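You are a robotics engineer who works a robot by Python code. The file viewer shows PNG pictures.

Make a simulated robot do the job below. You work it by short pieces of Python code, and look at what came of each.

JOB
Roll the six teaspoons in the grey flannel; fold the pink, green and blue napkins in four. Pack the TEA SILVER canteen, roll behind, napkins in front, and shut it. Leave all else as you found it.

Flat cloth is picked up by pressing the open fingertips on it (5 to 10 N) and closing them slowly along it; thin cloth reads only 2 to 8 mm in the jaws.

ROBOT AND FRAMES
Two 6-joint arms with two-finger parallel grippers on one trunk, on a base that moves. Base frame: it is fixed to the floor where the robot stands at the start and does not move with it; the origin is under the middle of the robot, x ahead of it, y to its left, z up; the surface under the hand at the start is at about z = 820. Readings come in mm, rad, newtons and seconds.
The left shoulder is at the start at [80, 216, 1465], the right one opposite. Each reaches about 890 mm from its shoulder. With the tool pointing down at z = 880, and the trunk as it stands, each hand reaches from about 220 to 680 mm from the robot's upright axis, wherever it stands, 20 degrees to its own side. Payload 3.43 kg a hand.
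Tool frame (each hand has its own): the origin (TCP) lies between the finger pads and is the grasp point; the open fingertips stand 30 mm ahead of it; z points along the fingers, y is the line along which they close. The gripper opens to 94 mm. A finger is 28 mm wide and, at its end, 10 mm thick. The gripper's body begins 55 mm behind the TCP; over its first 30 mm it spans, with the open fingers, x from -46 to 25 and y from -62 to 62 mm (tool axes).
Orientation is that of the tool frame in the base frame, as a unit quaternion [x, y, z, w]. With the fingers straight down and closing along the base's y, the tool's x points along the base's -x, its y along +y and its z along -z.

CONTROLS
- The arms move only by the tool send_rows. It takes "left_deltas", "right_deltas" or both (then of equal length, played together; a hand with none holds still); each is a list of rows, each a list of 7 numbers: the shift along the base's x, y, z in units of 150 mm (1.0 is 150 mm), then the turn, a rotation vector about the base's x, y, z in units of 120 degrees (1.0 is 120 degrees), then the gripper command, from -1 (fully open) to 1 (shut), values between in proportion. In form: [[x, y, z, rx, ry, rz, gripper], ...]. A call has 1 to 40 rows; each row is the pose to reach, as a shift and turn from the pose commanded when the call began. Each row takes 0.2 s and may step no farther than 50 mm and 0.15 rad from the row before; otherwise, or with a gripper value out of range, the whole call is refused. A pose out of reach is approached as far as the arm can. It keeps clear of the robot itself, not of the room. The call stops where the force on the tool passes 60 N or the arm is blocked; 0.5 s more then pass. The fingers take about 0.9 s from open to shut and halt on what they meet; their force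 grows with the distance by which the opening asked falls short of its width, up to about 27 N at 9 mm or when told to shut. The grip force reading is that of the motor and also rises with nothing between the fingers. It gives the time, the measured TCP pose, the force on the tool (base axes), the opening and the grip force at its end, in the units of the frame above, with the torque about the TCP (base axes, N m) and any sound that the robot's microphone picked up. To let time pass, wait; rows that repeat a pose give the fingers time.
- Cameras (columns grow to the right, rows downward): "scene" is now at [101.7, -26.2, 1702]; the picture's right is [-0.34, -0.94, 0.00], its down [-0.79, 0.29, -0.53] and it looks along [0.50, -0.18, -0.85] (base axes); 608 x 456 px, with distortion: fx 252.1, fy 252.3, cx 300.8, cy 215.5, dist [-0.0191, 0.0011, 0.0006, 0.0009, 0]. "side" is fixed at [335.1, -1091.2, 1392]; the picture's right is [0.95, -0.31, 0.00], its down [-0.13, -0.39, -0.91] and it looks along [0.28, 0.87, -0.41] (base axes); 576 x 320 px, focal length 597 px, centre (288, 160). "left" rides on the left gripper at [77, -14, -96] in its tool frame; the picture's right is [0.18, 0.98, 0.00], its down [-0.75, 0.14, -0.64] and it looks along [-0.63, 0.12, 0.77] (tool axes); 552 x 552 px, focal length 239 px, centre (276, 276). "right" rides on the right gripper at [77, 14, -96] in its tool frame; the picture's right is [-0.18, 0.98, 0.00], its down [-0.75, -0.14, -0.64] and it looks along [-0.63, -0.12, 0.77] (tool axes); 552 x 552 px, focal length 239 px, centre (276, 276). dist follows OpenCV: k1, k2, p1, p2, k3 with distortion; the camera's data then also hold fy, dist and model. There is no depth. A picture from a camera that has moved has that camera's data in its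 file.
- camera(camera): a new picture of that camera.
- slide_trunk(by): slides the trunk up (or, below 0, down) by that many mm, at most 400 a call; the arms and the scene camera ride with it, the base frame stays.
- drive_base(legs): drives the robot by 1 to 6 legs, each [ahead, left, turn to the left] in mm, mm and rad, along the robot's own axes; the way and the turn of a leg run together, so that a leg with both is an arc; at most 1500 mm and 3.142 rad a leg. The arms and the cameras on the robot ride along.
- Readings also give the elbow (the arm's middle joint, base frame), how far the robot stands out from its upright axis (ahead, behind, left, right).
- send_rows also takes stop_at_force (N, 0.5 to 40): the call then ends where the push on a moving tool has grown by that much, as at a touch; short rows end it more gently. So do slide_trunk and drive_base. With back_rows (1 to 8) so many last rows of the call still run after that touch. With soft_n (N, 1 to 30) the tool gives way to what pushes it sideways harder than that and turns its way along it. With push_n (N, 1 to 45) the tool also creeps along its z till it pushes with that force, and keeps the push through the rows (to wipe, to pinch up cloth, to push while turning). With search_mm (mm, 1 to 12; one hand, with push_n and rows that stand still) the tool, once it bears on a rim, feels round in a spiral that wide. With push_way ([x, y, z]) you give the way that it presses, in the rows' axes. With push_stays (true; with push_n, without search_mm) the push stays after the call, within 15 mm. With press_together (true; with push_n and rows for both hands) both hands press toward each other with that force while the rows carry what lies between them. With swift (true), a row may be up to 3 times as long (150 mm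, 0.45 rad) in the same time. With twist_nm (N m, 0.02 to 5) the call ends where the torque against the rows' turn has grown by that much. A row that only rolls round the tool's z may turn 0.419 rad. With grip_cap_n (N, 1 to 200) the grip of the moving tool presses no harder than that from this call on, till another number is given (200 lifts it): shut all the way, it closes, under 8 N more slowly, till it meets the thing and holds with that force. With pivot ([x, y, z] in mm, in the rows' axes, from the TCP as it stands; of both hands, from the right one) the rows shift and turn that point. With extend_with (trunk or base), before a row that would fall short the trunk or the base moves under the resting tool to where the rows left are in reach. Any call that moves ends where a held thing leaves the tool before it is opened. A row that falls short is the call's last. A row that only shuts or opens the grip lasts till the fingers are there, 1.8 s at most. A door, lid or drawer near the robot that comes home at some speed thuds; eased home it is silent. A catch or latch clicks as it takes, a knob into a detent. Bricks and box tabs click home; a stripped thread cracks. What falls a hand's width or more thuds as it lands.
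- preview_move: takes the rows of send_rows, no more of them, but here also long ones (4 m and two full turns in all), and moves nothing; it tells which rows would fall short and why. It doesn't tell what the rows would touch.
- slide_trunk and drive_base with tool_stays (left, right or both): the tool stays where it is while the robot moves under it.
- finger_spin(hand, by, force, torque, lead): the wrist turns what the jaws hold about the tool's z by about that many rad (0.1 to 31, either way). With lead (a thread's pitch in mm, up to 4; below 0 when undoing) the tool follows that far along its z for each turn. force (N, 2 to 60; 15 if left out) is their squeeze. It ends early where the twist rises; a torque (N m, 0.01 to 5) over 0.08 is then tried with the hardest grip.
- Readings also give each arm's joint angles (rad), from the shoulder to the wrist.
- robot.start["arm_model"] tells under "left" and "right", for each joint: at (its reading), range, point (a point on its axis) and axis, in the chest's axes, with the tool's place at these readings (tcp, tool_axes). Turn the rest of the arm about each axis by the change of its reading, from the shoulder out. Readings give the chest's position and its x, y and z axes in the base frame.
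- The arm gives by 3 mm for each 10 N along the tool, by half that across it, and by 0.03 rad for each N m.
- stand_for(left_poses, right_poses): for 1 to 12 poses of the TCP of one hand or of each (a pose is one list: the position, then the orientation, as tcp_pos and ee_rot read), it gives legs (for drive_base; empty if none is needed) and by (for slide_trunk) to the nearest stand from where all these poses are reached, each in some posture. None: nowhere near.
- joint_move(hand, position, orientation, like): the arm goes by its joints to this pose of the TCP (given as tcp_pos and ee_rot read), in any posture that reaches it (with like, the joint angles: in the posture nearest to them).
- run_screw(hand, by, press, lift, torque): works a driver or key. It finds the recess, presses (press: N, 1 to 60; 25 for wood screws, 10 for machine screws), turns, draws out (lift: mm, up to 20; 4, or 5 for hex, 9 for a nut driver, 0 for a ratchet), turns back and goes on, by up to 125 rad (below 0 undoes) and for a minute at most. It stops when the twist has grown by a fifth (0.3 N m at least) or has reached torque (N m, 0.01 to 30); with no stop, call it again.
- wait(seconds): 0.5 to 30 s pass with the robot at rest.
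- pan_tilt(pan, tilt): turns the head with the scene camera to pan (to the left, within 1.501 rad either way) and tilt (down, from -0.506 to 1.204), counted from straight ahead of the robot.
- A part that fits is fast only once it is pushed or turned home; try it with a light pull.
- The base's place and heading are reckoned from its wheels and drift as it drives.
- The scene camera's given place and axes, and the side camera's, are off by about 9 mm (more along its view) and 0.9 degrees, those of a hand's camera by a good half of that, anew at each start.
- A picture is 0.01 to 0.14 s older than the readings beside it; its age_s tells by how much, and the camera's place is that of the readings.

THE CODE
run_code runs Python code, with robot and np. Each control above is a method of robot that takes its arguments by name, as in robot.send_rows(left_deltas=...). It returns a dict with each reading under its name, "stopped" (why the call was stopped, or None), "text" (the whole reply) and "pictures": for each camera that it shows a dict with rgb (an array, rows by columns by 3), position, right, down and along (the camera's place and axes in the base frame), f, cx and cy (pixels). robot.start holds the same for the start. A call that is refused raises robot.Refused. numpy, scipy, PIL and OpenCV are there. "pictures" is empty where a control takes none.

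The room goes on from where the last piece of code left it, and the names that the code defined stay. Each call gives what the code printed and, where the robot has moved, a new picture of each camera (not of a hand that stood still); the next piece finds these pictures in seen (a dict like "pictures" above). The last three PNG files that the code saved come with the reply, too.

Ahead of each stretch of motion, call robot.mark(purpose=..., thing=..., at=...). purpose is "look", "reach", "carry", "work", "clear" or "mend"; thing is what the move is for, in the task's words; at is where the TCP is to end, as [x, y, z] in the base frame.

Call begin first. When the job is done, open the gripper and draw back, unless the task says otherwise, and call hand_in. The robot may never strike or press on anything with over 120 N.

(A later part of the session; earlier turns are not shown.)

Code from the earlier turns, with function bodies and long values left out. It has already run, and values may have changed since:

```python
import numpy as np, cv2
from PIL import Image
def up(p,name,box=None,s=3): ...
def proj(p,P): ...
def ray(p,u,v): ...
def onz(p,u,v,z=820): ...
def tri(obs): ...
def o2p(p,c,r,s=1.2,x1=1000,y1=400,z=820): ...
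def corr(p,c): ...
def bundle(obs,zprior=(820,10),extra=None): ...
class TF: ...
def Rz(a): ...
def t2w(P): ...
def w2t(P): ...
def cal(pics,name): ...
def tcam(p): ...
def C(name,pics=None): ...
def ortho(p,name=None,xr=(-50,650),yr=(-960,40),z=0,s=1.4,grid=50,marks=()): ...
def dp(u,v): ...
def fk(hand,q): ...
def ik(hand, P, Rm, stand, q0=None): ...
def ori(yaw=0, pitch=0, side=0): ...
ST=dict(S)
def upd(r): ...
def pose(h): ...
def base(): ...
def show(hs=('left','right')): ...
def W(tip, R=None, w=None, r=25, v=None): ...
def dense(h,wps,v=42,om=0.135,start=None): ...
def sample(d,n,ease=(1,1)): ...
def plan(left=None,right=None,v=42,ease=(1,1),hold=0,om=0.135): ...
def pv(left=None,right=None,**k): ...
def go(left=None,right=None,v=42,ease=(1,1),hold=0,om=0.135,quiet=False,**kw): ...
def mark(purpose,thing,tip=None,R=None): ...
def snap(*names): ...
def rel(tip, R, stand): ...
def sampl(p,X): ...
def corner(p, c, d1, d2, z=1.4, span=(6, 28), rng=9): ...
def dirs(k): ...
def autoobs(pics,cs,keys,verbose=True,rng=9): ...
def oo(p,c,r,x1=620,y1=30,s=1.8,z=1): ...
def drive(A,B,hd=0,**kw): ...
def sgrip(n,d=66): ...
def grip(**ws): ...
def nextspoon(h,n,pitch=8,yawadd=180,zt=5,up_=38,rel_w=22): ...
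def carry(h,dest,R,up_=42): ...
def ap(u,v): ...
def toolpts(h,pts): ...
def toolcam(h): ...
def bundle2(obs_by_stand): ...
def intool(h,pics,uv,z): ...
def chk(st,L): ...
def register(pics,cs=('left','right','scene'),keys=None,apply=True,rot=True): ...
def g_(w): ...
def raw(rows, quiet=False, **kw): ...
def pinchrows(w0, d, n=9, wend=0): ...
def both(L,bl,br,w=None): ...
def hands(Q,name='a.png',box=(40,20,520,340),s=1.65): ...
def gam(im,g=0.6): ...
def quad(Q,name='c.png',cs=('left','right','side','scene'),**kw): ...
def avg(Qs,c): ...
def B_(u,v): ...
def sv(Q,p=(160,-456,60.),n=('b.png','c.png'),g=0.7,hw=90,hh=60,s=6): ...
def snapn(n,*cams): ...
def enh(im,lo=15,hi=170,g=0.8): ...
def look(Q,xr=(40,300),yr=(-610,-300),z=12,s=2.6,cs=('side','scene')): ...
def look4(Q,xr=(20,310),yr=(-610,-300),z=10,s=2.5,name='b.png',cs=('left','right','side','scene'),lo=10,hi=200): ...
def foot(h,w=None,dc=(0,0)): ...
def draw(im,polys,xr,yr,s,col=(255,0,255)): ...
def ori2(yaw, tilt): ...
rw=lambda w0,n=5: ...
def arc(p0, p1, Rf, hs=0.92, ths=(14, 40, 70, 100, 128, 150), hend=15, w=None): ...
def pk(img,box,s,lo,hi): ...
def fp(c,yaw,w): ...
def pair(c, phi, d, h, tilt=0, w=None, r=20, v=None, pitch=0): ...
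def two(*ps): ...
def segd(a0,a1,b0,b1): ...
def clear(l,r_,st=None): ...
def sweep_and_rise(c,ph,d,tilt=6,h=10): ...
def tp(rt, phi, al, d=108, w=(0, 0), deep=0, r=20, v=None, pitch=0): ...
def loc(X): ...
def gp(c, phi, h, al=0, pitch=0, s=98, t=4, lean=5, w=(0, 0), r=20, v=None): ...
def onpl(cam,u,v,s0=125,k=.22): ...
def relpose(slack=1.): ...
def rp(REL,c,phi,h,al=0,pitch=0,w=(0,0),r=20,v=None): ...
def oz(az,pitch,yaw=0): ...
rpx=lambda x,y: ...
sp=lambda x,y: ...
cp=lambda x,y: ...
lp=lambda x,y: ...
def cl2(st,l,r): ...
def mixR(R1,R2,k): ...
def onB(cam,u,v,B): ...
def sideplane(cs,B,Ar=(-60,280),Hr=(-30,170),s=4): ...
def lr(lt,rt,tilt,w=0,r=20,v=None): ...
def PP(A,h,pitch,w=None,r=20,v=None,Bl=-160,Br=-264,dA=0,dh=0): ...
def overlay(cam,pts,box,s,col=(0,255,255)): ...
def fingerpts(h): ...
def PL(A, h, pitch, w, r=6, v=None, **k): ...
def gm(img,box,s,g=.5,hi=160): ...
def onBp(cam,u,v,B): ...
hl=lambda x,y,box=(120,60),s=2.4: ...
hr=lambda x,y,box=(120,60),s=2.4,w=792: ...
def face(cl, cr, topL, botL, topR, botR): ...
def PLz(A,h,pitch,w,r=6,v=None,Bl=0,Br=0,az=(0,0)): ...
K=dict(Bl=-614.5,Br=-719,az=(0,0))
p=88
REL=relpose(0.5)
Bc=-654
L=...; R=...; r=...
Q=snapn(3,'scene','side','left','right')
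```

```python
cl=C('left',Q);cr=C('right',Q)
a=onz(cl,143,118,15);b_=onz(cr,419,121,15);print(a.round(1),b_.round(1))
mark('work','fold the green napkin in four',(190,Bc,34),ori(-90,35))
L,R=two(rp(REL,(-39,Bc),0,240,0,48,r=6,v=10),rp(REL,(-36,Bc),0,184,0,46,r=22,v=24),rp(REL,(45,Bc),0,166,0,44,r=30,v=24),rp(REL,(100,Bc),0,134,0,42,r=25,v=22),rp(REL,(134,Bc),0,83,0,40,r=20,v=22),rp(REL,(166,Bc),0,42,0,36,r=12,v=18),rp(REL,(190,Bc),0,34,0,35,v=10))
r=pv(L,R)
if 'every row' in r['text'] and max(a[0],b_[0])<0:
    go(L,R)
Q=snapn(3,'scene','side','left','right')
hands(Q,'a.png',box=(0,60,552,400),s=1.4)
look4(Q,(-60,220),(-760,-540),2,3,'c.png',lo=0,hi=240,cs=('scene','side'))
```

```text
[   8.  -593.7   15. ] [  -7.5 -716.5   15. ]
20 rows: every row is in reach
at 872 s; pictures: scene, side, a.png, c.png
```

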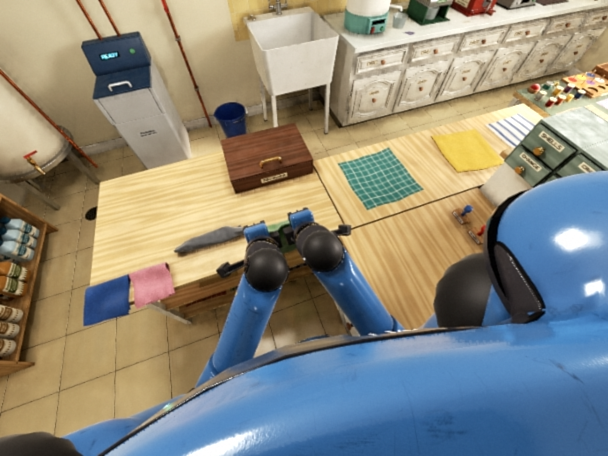

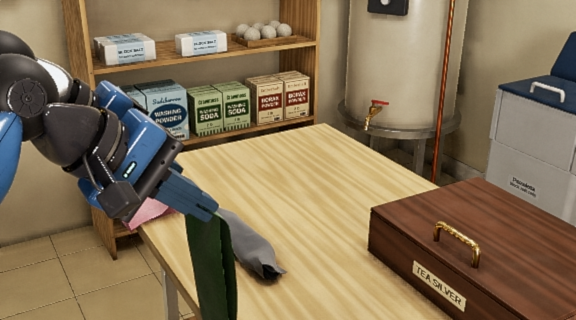

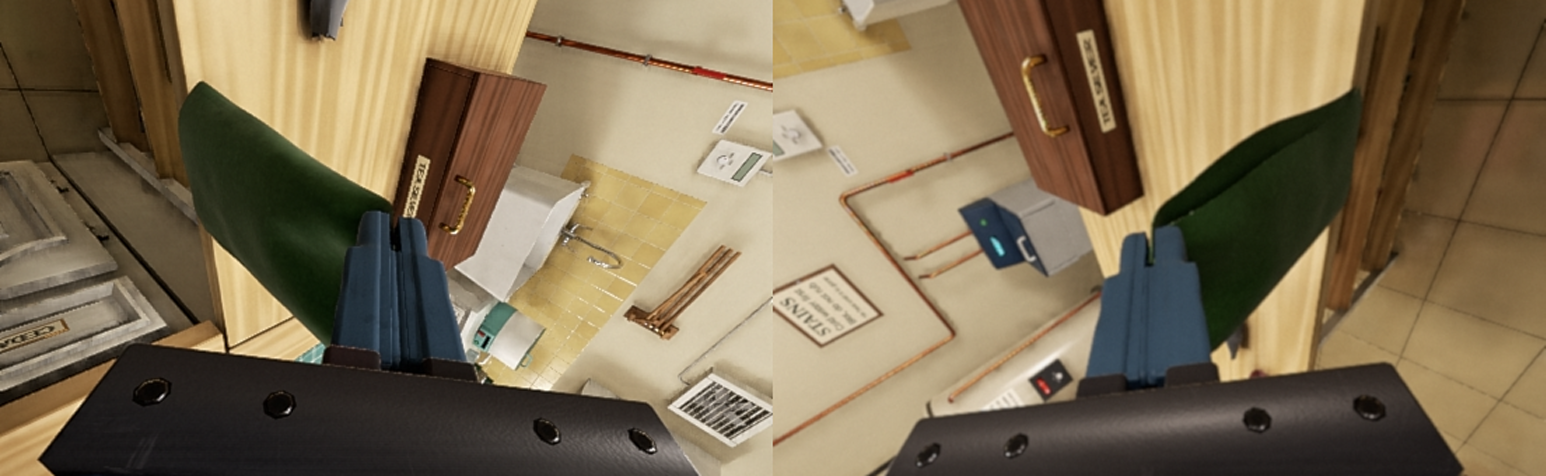

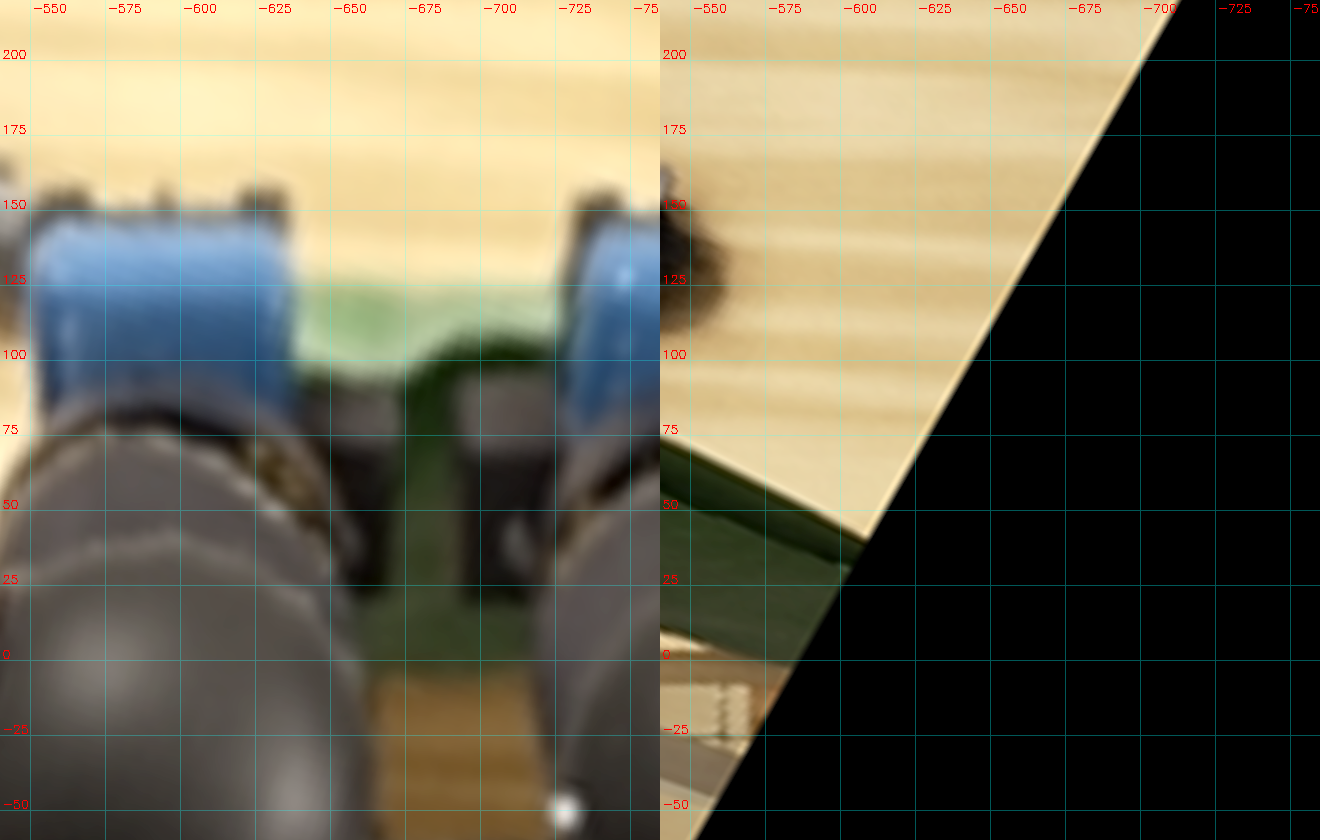

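```python
L,R=two(rp(REL,(-50,Bc+3),0,245,0,40,r=5,v=10),rp(REL,(-54,Bc+3),0,222,0,40,r=10,v=12),rp(REL,(-44,Bc),0,184,0,42,r=20,v=22))
r=pv(L,R)
if 'every row' in r['text']:
    go(L,R)
Q=snapn(3,'scene','side','left','right')
hands(Q,'a.png',box=(0,20,552,400),s=1.4)
```

```text
7 rows: every row is in reach
["left joints allow a turn about the tool's z of: [2.094, -2.443]", "right joints allow a turn about the tool's z of: [2.443, -1.745]"]
left tcp [ -64.1 -602.4  206.7] tip [ -44.1 -602.4  184.3] z [ 0.66 -0.   -0.75] x [-0.  1. -0.] w 2.1 gf 26.9 F [-0.2 -0.5  1.5] q [-0.86 -0.06  0.    2.19 -0.53 -1.6  -0.87]
right tcp [ -63.3 -706.3  206.1] tip [ -43.3 -706.2  183.8] z [ 0.67  0.   -0.74] x [ 0. -1.  0.] w 2.1 gf 26.8 F [ 1.6 -1.7 -0.2] q [-0.45 -0.3   0.    2.41 -0.3  -1.44 -1.18]
base [-475.023 -589.875    0.004  -60.   ] t 873.9 stopped None
at 874 s; pictures: scene, right, left, side, a.png
```

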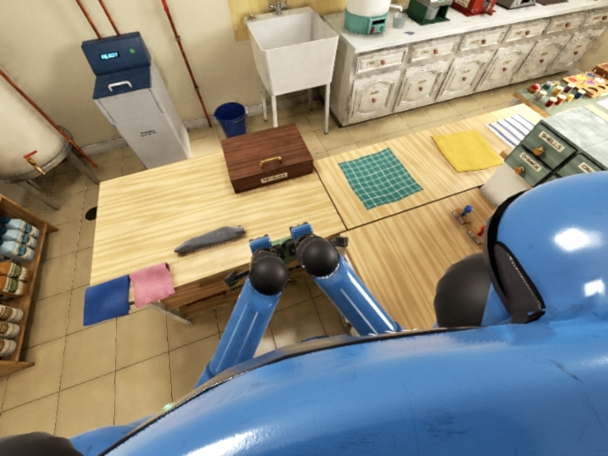

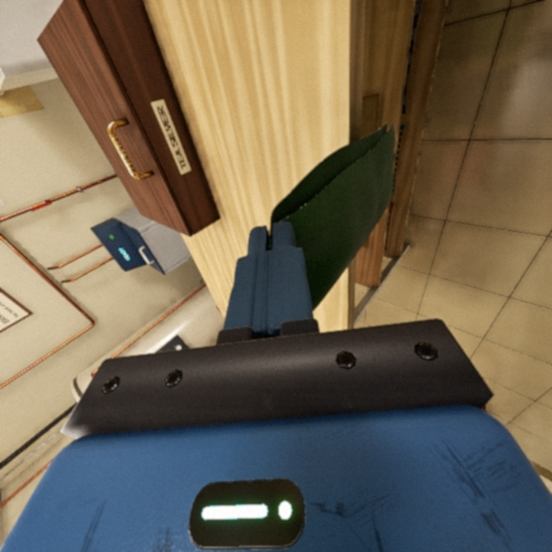

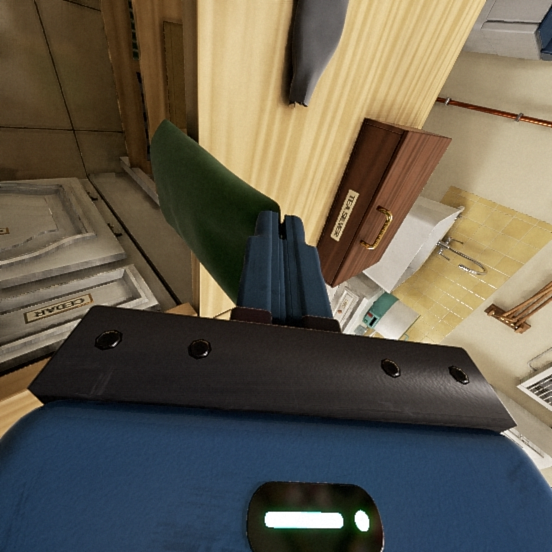

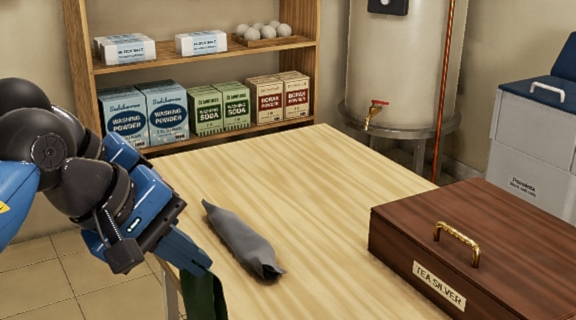

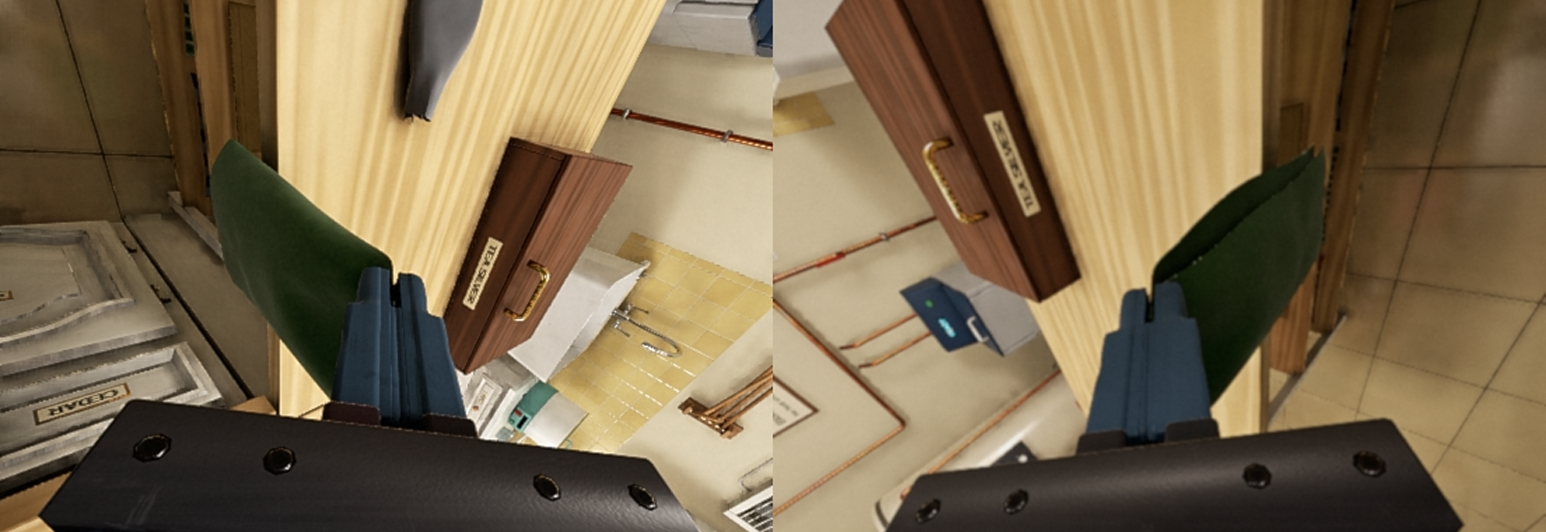

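```python
L,R=two(rp(REL,(45,Bc),0,166,0,42,r=30,v=24),rp(REL,(100,Bc),0,134,0,42,r=25,v=22),rp(REL,(134,Bc),0,83,0,40,r=20,v=22),rp(REL,(166,Bc),0,42,0,36,r=12,v=18),rp(REL,(190,Bc),0,34,0,35,v=10))
r=pv(L,R)
if 'every row' in r['text']:
    go(L,R)
Q=snapn(3,'scene','side','left','right')
hands(Q,'a.png',box=(0,60,552,400),s=1.4)
look4(Q,(-60,220),(-760,-540),2,3,'c.png',lo=0,hi=240,cs=('scene','side'))
```

```text
17 rows: every row is in reach
["left joints allow a turn about the tool's z of: [1.92, -2.618]", "right joints allow a turn about the tool's z of: [2.443, -1.571]"]
left tcp [ 173.  -601.5   58. ] tip [ 190.4 -601.5   33.6] z [ 0.58  0.   -0.81] x [0. 1. 0.] w 2.1 gf 26.9 F [ 0.  -1.2  1.2] q [-0.48  0.45  0.    1.08 -0.32 -0.99 -1.  ]
right tcp [ 173.5 -705.9   58.5] tip [ 190.7 -705.8   33.9] z [ 0.57  0.   -0.82] x [-0.   -1.   -0.01] w 2.1 gf 26.7 F [ 0.7 -1.2  0.8] q [-0.21  0.3   0.    1.31 -0.14 -1.02 -1.32]
base [-475.002 -589.778    0.004  -60.   ] t 878.1 stopped None
at 878 s; pictures: scene, right, left, side, a.png, c.png
```

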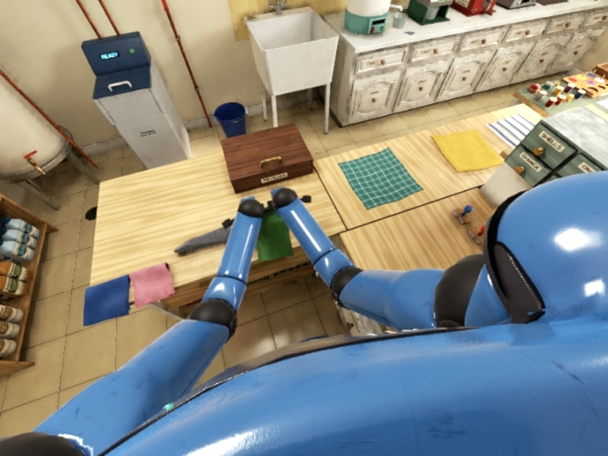

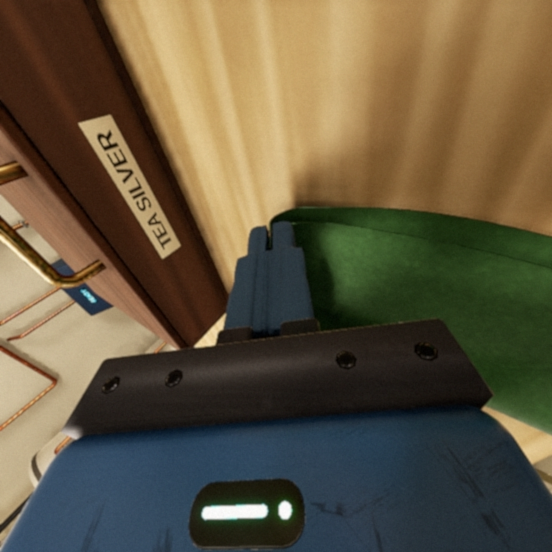

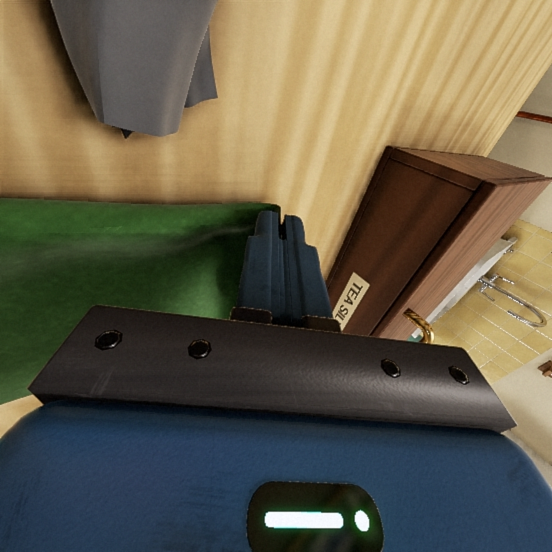

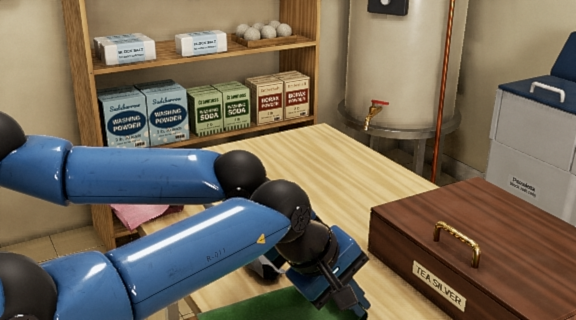

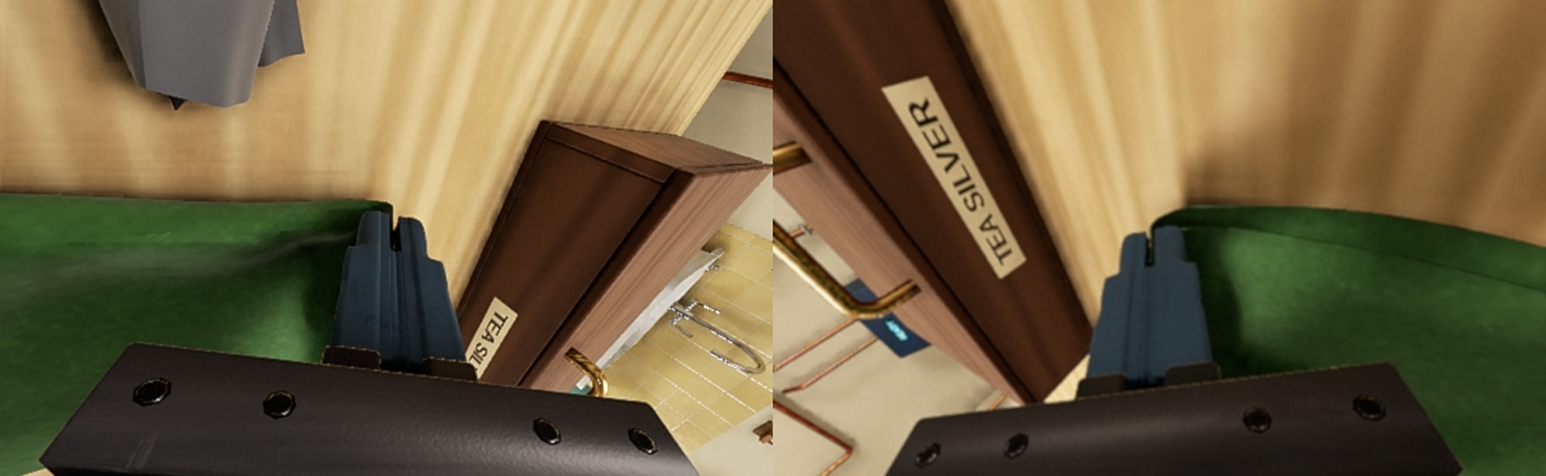

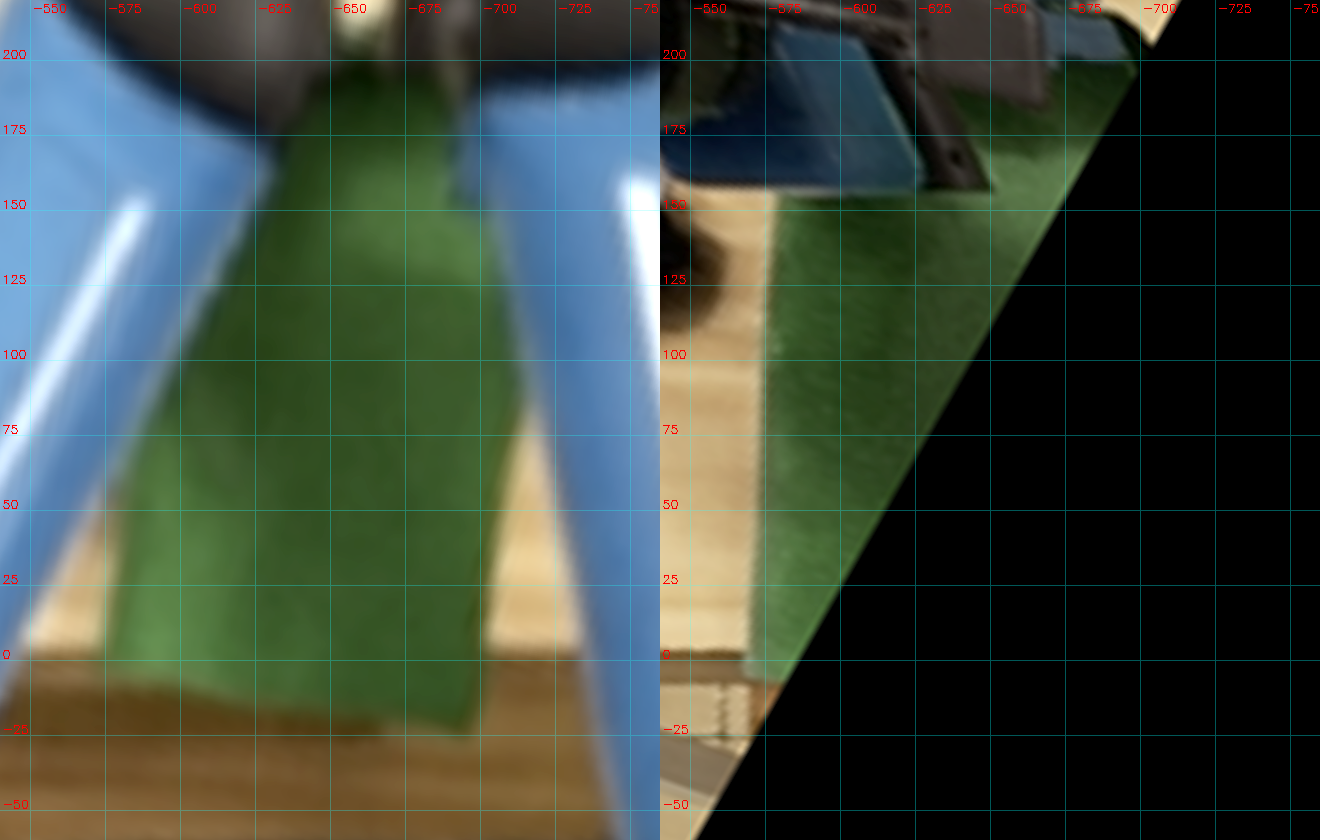

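```python
Bd=-640
mark('work','fold the green napkin in four',(0,Bd,26),ori(-90,55))
L,R=two(rp(REL,(156,Bc+1),0,64,0,42,r=20,v=20),rp(REL,(116,Bc+4),1,95,0,52,r=25,v=22),rp(REL,(70,Bc+8),3,92,0,62,r=25,v=22),rp(REL,(30,Bd-2),4,65,0,66,r=20,v=20),rp(REL,(2,Bd),4,30,0,58,v=14))
r=pv(L,R)
if 'every row' in r['text']:
    go(L,R)
Q=snapn(4,'scene','side','left','right')
Image.fromarray(np.hstack([gm(Q['left']['rgb'],(130,100,400,340),2.9,.6,230),gm(Q['right']['rgb'],(160,100,430,340),2.9,.6,230)])).save('a.png')
Image.fromarray(gm(Q['scene']['rgb'],(220,190,340,300),7,.7,255)).save('c.png')
```

```text
14 rows: every row is in reach
["left joints allow a turn about the tool's z of: [2.443, -2.443]", "right joints allow a turn about the tool's z of: [2.618, -2.443]"]
left tcp [ -20.8 -586.7   46.2] tip [   4.5 -588.4   30.3] z [ 0.85 -0.06 -0.53] x [0.07 1.   0.  ] w 2.1 gf 27.5 F [0.6 0.5 1.6] q [-0.79 -0.17  0.    1.65 -0.87 -0.81 -0.46]
right tcp [ -27.1 -690.6   45.6] tip [  -1.6 -692.1   29.8] z [ 0.85 -0.05 -0.53] x [-0.06 -1.   -0.  ] w 2.1 gf 26.8 F [ 2.3  0.5 -2.3] q [-0.56 -0.32  0.    1.77 -0.85 -0.72 -0.5 ]
base [-475.002 -589.778    0.004  -60.   ] t 881.4 stopped None
at 881 s; pictures: scene, right, left, side, a.png, c.png
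```

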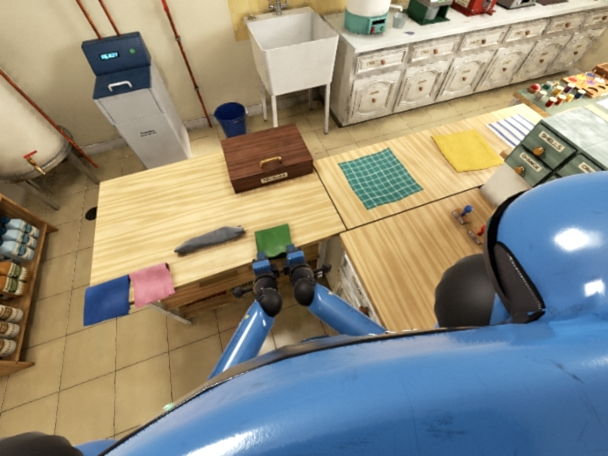

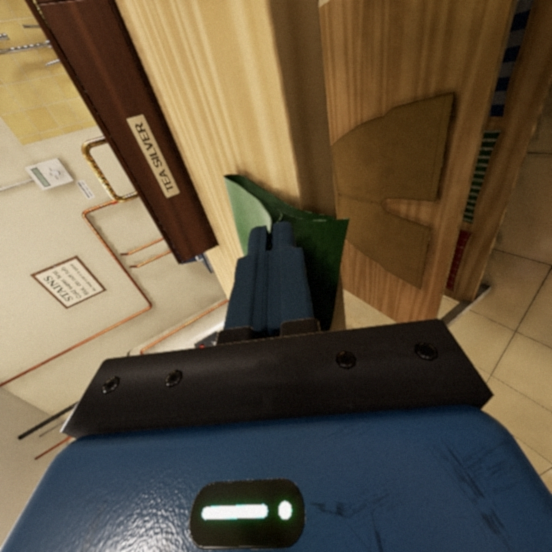

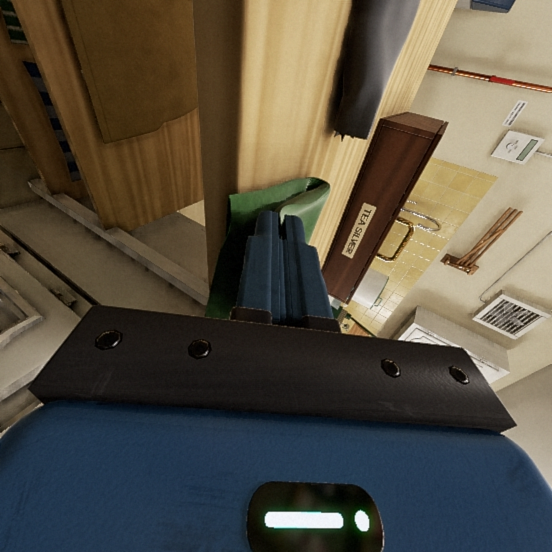

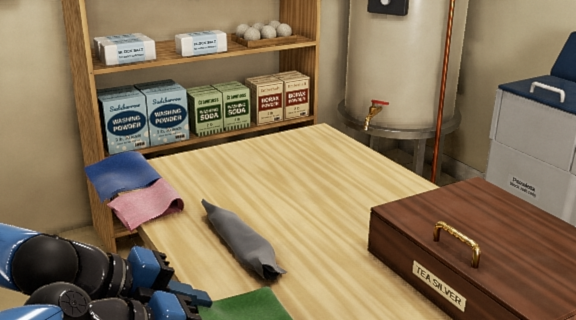

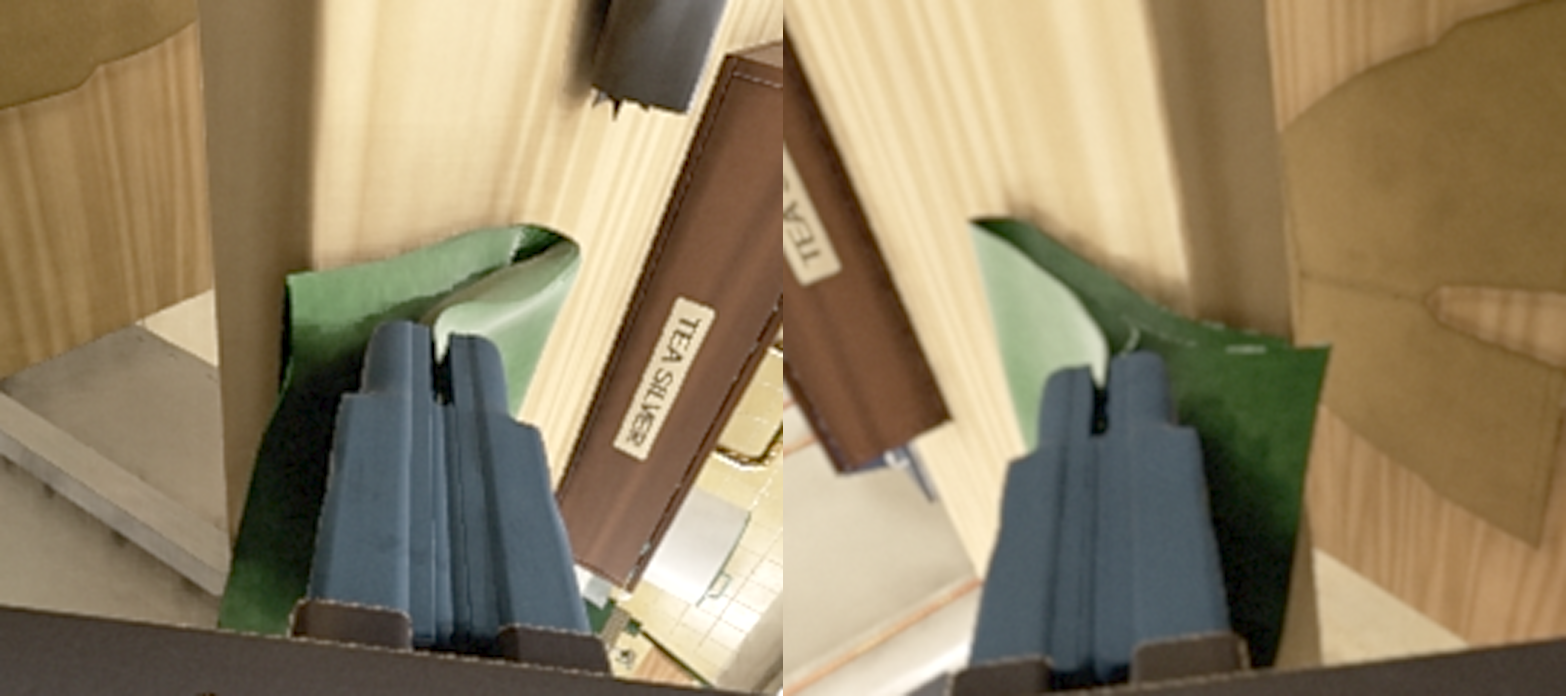

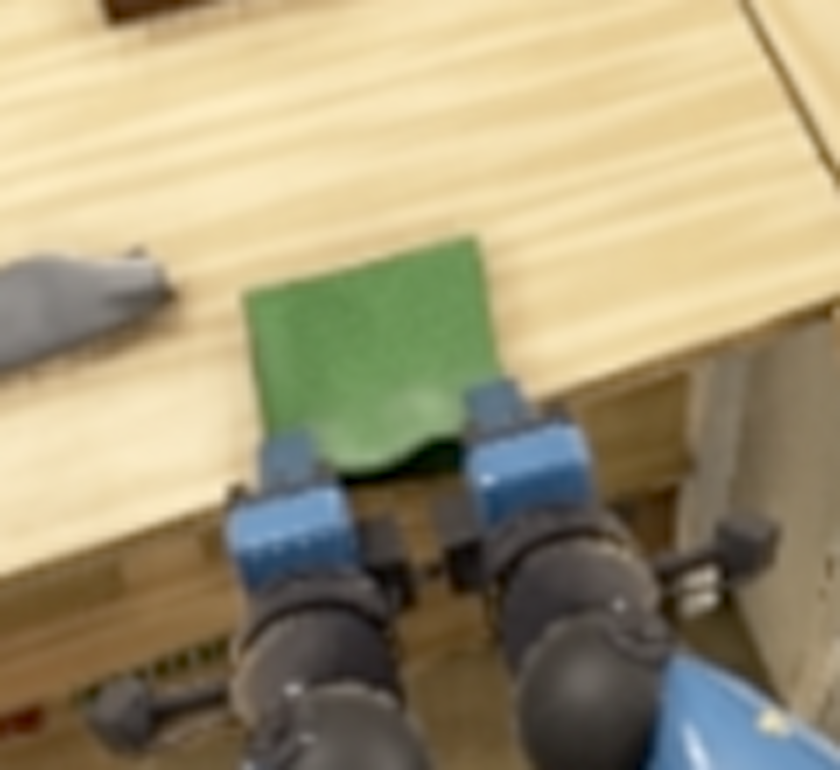

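```python
cl=C('left',Q);cr=C('right',Q);cs=C('side',Q);sc=C('scene',Q)
u=(130+288/2.9,100+273/2.9)
print('left corner',[onz(cl,*u,z).round(1) for z in(2,5,8,11)])
print('table edge L',[onz(cl,130+x/2.9,100+y/2.9,z).round(1) for x,y in[(313,255),(318,100)] for z in(0,2)])
u=(160+(1331-783)/2.9,100+346/2.9)
print('right corner upper',[onz(cr,*u,z).round(1) for z in(-12,-8,-4,0)])
print('table edge R',[onz(cr,160+(x-783)/2.9,100+y/2.9,z).round(1) for x,y in[(1188,280),(1160,100)] for z in(0,2)])
Image.fromarray(np.hstack([gm(Q['left']['rgb'],(205,160,345,320),5.5,.55,160),gm(Q['right']['rgb'],(215,160,365,320),5.5,.55,160)])).save('a.png')
```

```text
left corner [array([  -3.9, -570.9,    2. ]), array([  -7.4, -568.7,    5. ]), array([ -11. , -566.5,    8. ]), array([ -14.5, -564.2,   11. ])]
table edge L [array([   6.1, -570.9,    0. ]), array([   3.5, -569.4,    2. ]), array([   5.6, -542.8,    0. ]), array([   3.1, -542. ,    2. ])]
right corner upper [array([ -21.7, -695.9,  -12. ]), array([ -25.8, -698.8,   -8. ]), array([ -30. , -701.6,   -4. ]), array([ -34.1, -704.5,    0. ])]
table edge R [array([   8.8, -709. ,    0. ]), array([   5.8, -710.4,    2. ]), array([   8.1, -744.8,    0. ]), array([   5.1, -745.3,    2. ])]
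at 881 s; pictures: a.png
```

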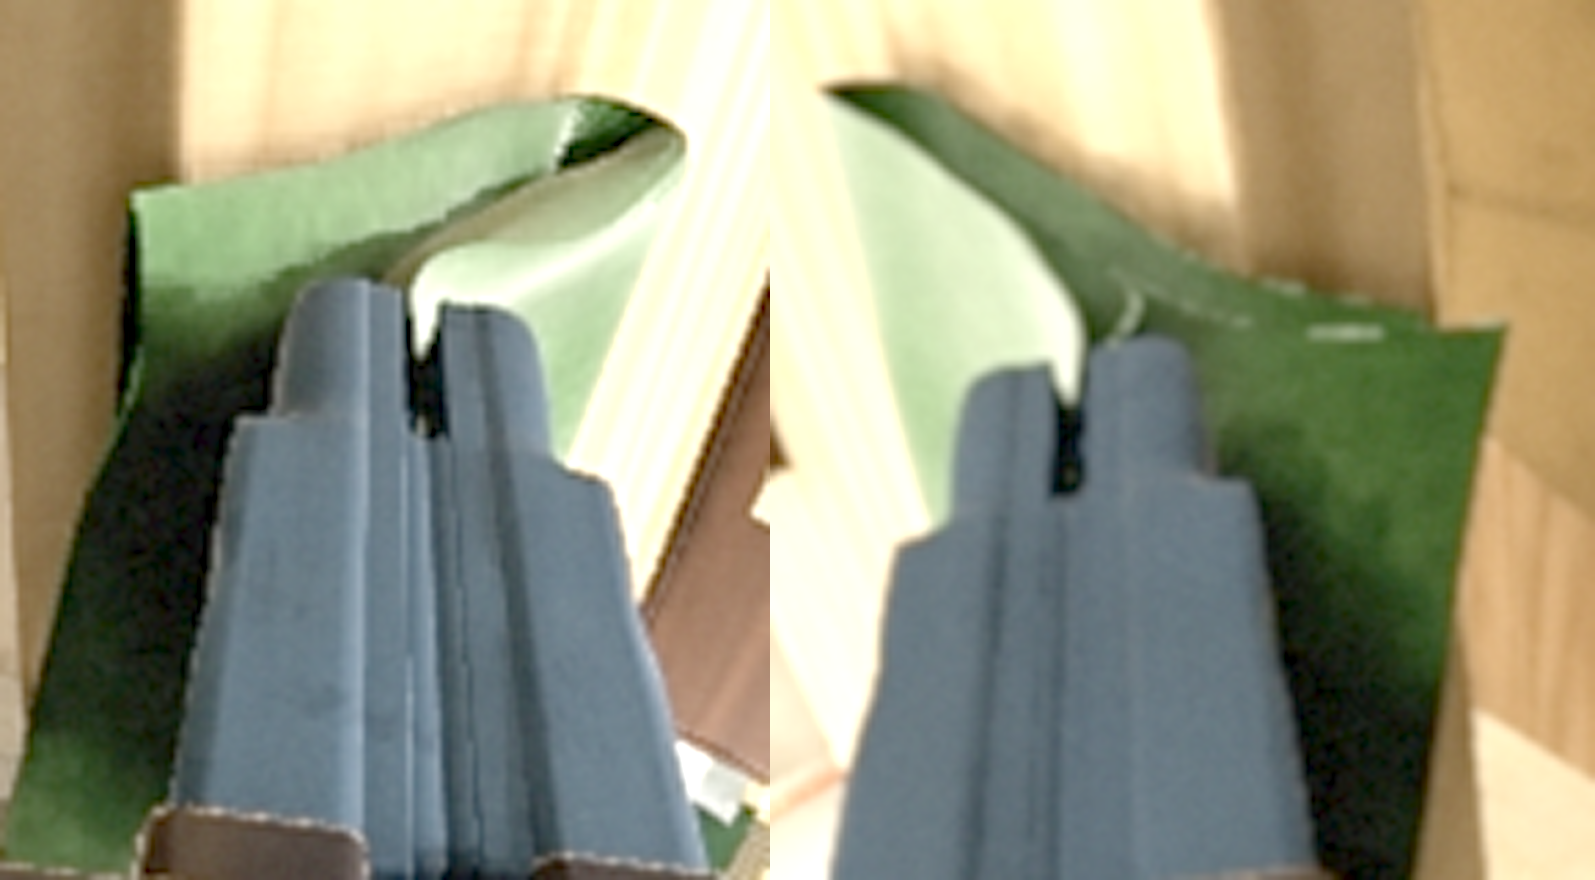

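```python
mark('mend','green napkin',(13,-587,11),ori(-90,45))
Rl=Rz(np.radians(-4))@ori(-90,45);Rr=Rz(np.radians(-4))@ori(90,45)
L=[W((22,-587.5,26),Rl,r=6),W((27,-587,13.5),Rl,v=7)];R=[W((10,-690,28),Rr,r=6),W((12,-689.5,23),Rr,v=7)]
r=pv(L,R,v=12)
if 'every row' in r['text']:
    go(L,R,v=12)
    raw({'left':[(0,0,0,0)]*2+[(-13.5*k/4,0,0,0) for k in range(1,5)]},push_n=4,push_way=[0,0,-1])
Q=snapn(4,'scene','side','left','right')
Image.fromarray(np.hstack([gm(Q['left']['rgb'],(130,100,400,340),2.9,.6,230),gm(Q['right']['rgb'],(160,100,430,340),2.9,.6,230)])).save('a.png')
```

```text
6 rows: every row is in reach
["left joints allow a turn about the tool's z of: [2.094, -3.665]", "right joints allow a turn about the tool's z of: [2.443, -2.094]"]
left tcp [   6.1 -585.5   35.5] tip [  27.2 -587.1   14.2] z [ 0.7  -0.05 -0.71] x [ 0.07  1.   -0.  ] w 2.1 gf 27.0 F [-1.8  0.2  1.7] q [-0.67 -0.07  0.    1.63 -0.51 -0.94 -0.8 ]
right tcp [  -9.3 -687.9   44.2] tip [  11.8 -689.5   23. ] z [ 0.71 -0.05 -0.71] x [-0.07 -1.    0.  ] w 2.1 gf 27.1 F [ 1.8 -1.2 -0.1] q [-0.48 -0.22  0.    1.8  -0.48 -0.93 -0.86]
base [-475.023 -589.875    0.004  -60.   ] t 883.0 stopped None
left tcp [  -6.8 -585.2   32.5] tip [  14.3 -586.7   11.3] z [ 0.7  -0.05 -0.71] x [ 0.07  1.   -0.  ] w 2.3 gf 26.9 F [ 0.7 -1.3  2.5] q [-0.69 -0.09  0.    1.65 -0.53 -0.94 -0.77]
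base [-475.002 -589.778    0.004  -60.   ] t 884.5 stopped None
at 885 s; pictures: scene, right, left, side, a.png
```

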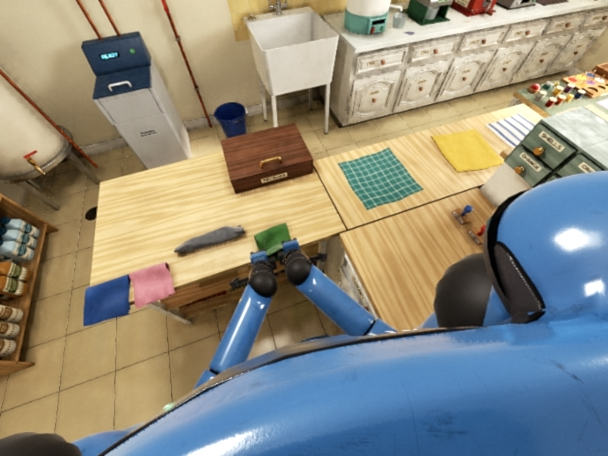

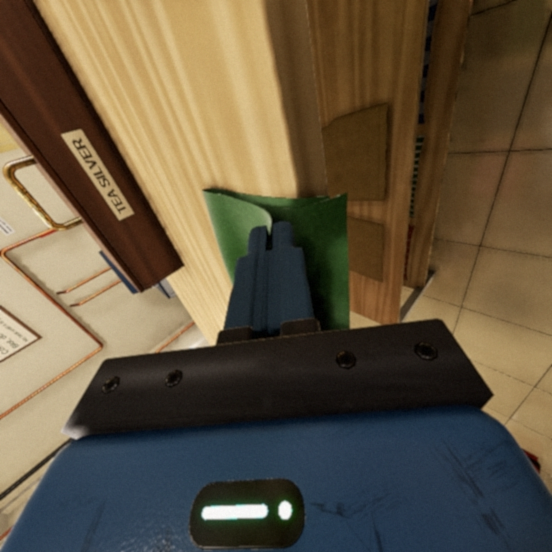

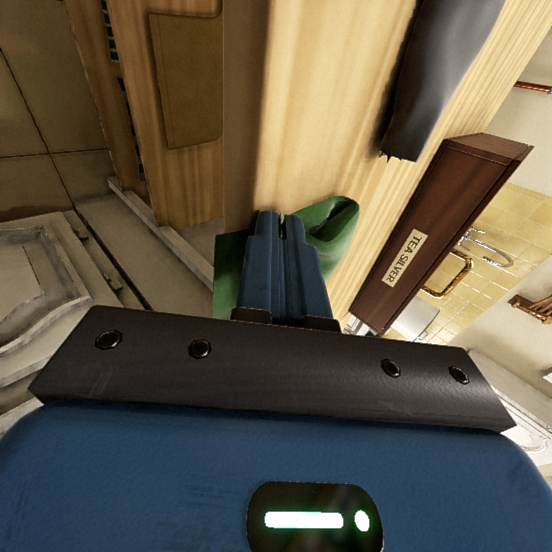

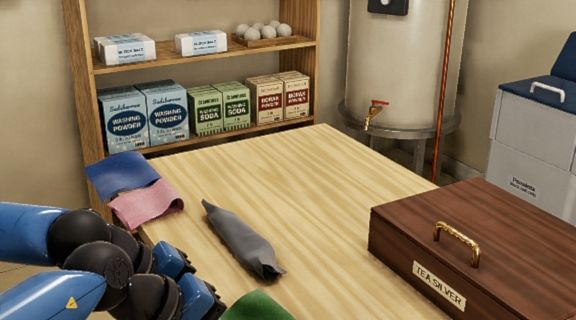

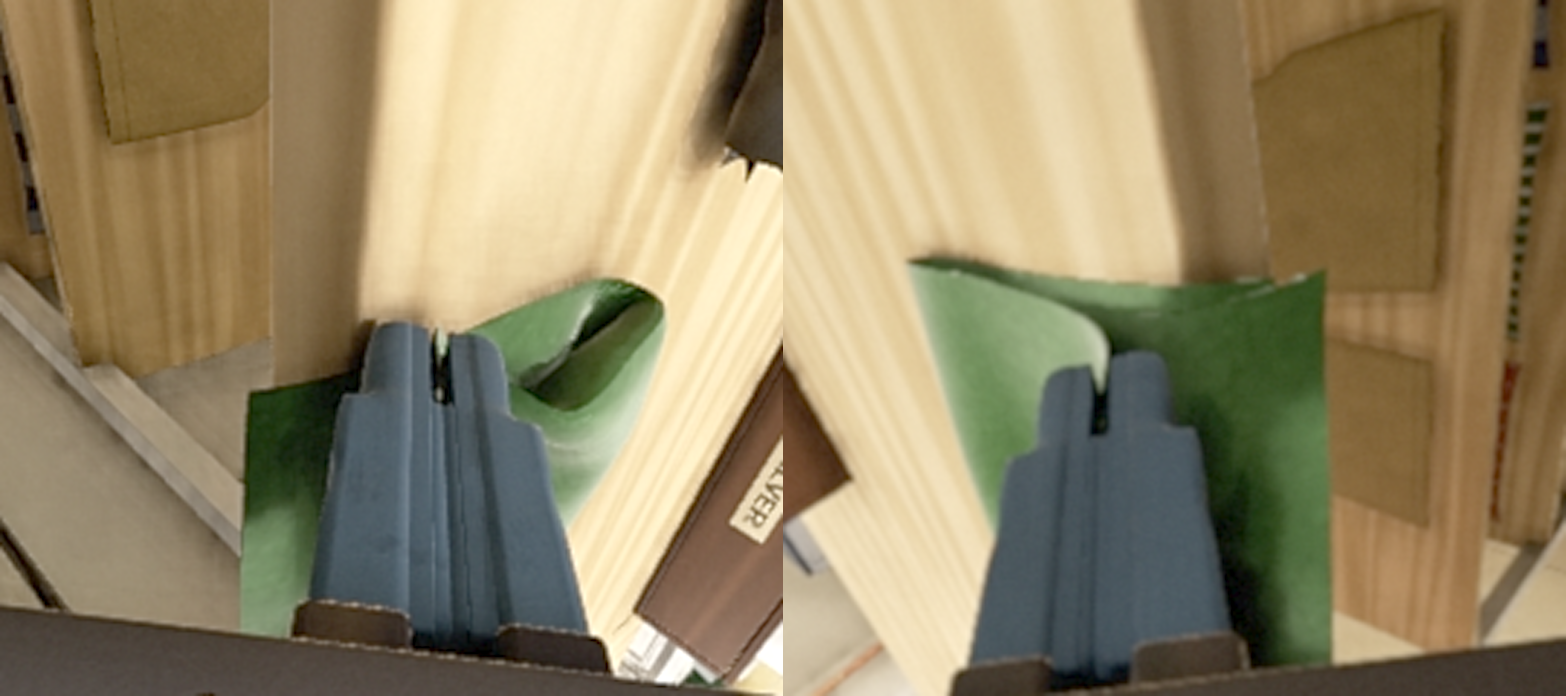

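```python
cl=C('left',Q);cr=C('right',Q)
u=(130+248/2.9,100+392/2.9)
print('left corner',[onz(cl,*u,z).round(1) for z in(-8,-5,-2,1)])
u=(160+(1326-783)/2.9,100+270/2.9)
print('right corner upper',[onz(cr,*u,z).round(1) for z in(-12,-8,-4,0)])
print('loop L',[onz(cl,130+620/2.9,100+281/2.9,z).round(1) for z in(8,14)],'loop R',[onz(cr,160+(910-783)/2.9,100+262/2.9,z).round(1) for z in(10,18)])
```

```text
left corner [array([ -14.1, -587.6,   -8. ]), array([ -16. , -585.2,   -5. ]), array([ -18. , -582.8,   -2. ]), array([ -19.9, -580.4,    1. ])]
right corner upper [array([ -18.2, -709.6,  -12. ]), array([ -20.8, -711.4,   -8. ]), array([ -23.4, -713.2,   -4. ]), array([ -26., -715.,    0.])]
loop L [array([  91.2, -581.4,    8. ]), array([  78.8, -576.1,   14. ])] loop R [array([ 105.7, -712.4,   10. ]), array([  88.5, -716.7,   18. ])]
at 885 s; pictures: none, as the robot has not moved
```

```python
mark('work','fold the green napkin in four',(2,-597,25),ori(-90,48))
Rl=Rz(np.radians(-1.5))@ori(-90,48);Rr=Rz(np.radians(-1.5))@ori(90,48)
L=[W((13,-588,25),Rl,r=5,v=8),W((2,-597.5,27),Rl,v=8)];R=[W((10,-691,25),Rr,r=5,v=8),W((-2,-701,25),Rr,v=8)]
go(L,R,v=12)
REL=relpose(0)
mark('clear','green napkin',(-36,-649,64),ori(-90,42))
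L,R=two(rp(REL,(-0.5,-649.3),1.5,24.5,0,48,w=(20,20),r=0,v=3))
go(L,R,hold=2,quiet=True)
L,R=two(rp(REL,(-15,-649),1.5,39,0,46,w=(22,22),r=8,v=12),rp(REL,(-34,-649),1.5,66,0,42,w=(30,30),v=25))
go(L,R)
Q=snapn(4,'scene','side','left','right')
Image.fromarray(np.hstack([gm(Q['left']['rgb'],(130,100,400,340),2.9,.6,230),gm(Q['right']['rgb'],(160,100,430,340),2.9,.6,230)])).save('a.png')
up(Q['scene'],'c.png',(60,100,400,340),4)
```

```text
["left joints allow a turn about the tool's z of: [2.269, -2.443]", "right joints allow a turn about the tool's z of: [2.443, -2.094]"]
left tcp [ -20.7 -596.8   46.5] tip [   1.5 -597.3   26.3] z [ 0.74 -0.02 -0.67] x [0.03 1.   0.  ] w 2.1 gf 27.5 F [-0.2 -0.1  0.3] q [-0.78 -0.1   0.    1.68 -0.65 -1.   -0.63]
right tcp [ -24.5 -700.3   45.3] tip [  -2.3 -701.    25.1] z [ 0.74 -0.02 -0.67] x [-0.03 -1.   -0.  ] w 2.1 gf 26.8 F [1.6 0.2 0.2] q [-0.45 -0.3   0.    1.84 -0.48 -0.83 -0.89]
base [-475.002 -589.778    0.004  -60.   ] t 886.0 stopped None
['left_mean force: [-0.67, 0.7, 1.07]', 'right_mean force: [1.74, 0.74, 0.38]', "left joints allow a turn about the tool's z of: [2.269, -2.443]", "right joints allow a turn about the tool's z of: [2.443, -2.094]"]
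["left joints allow a turn about the tool's z of: [2.269, -2.443]", "right joints allow a turn about the tool's z of: [2.618, -1.92]"]
left tcp [ -52.3 -596.2   88.3] tip [ -32.2 -596.7   66. ] z [ 0.67 -0.02 -0.74] x [0.03 1.   0.  ] w 29.9 gf 0.1 F [ 0.1  0.2 -0.7] q [-0.82 -0.14  0.    1.89 -0.53 -1.23 -0.74]
right tcp [ -56.8 -700.4   87.4] tip [ -36.7 -701.1   65.2] z [ 0.67 -0.02 -0.74] x [-0.03 -1.    0.  ] w 30.2 gf 0.1 F [ 1.  -0.  -1.8] q [-0.48 -0.35  0.    2.06 -0.39 -1.08 -0.98]
base [-475.002 -589.778    0.004  -60.   ] t 888.7 stopped None
at 889 s; pictures: scene, right, left, side, a.png, c.png
```

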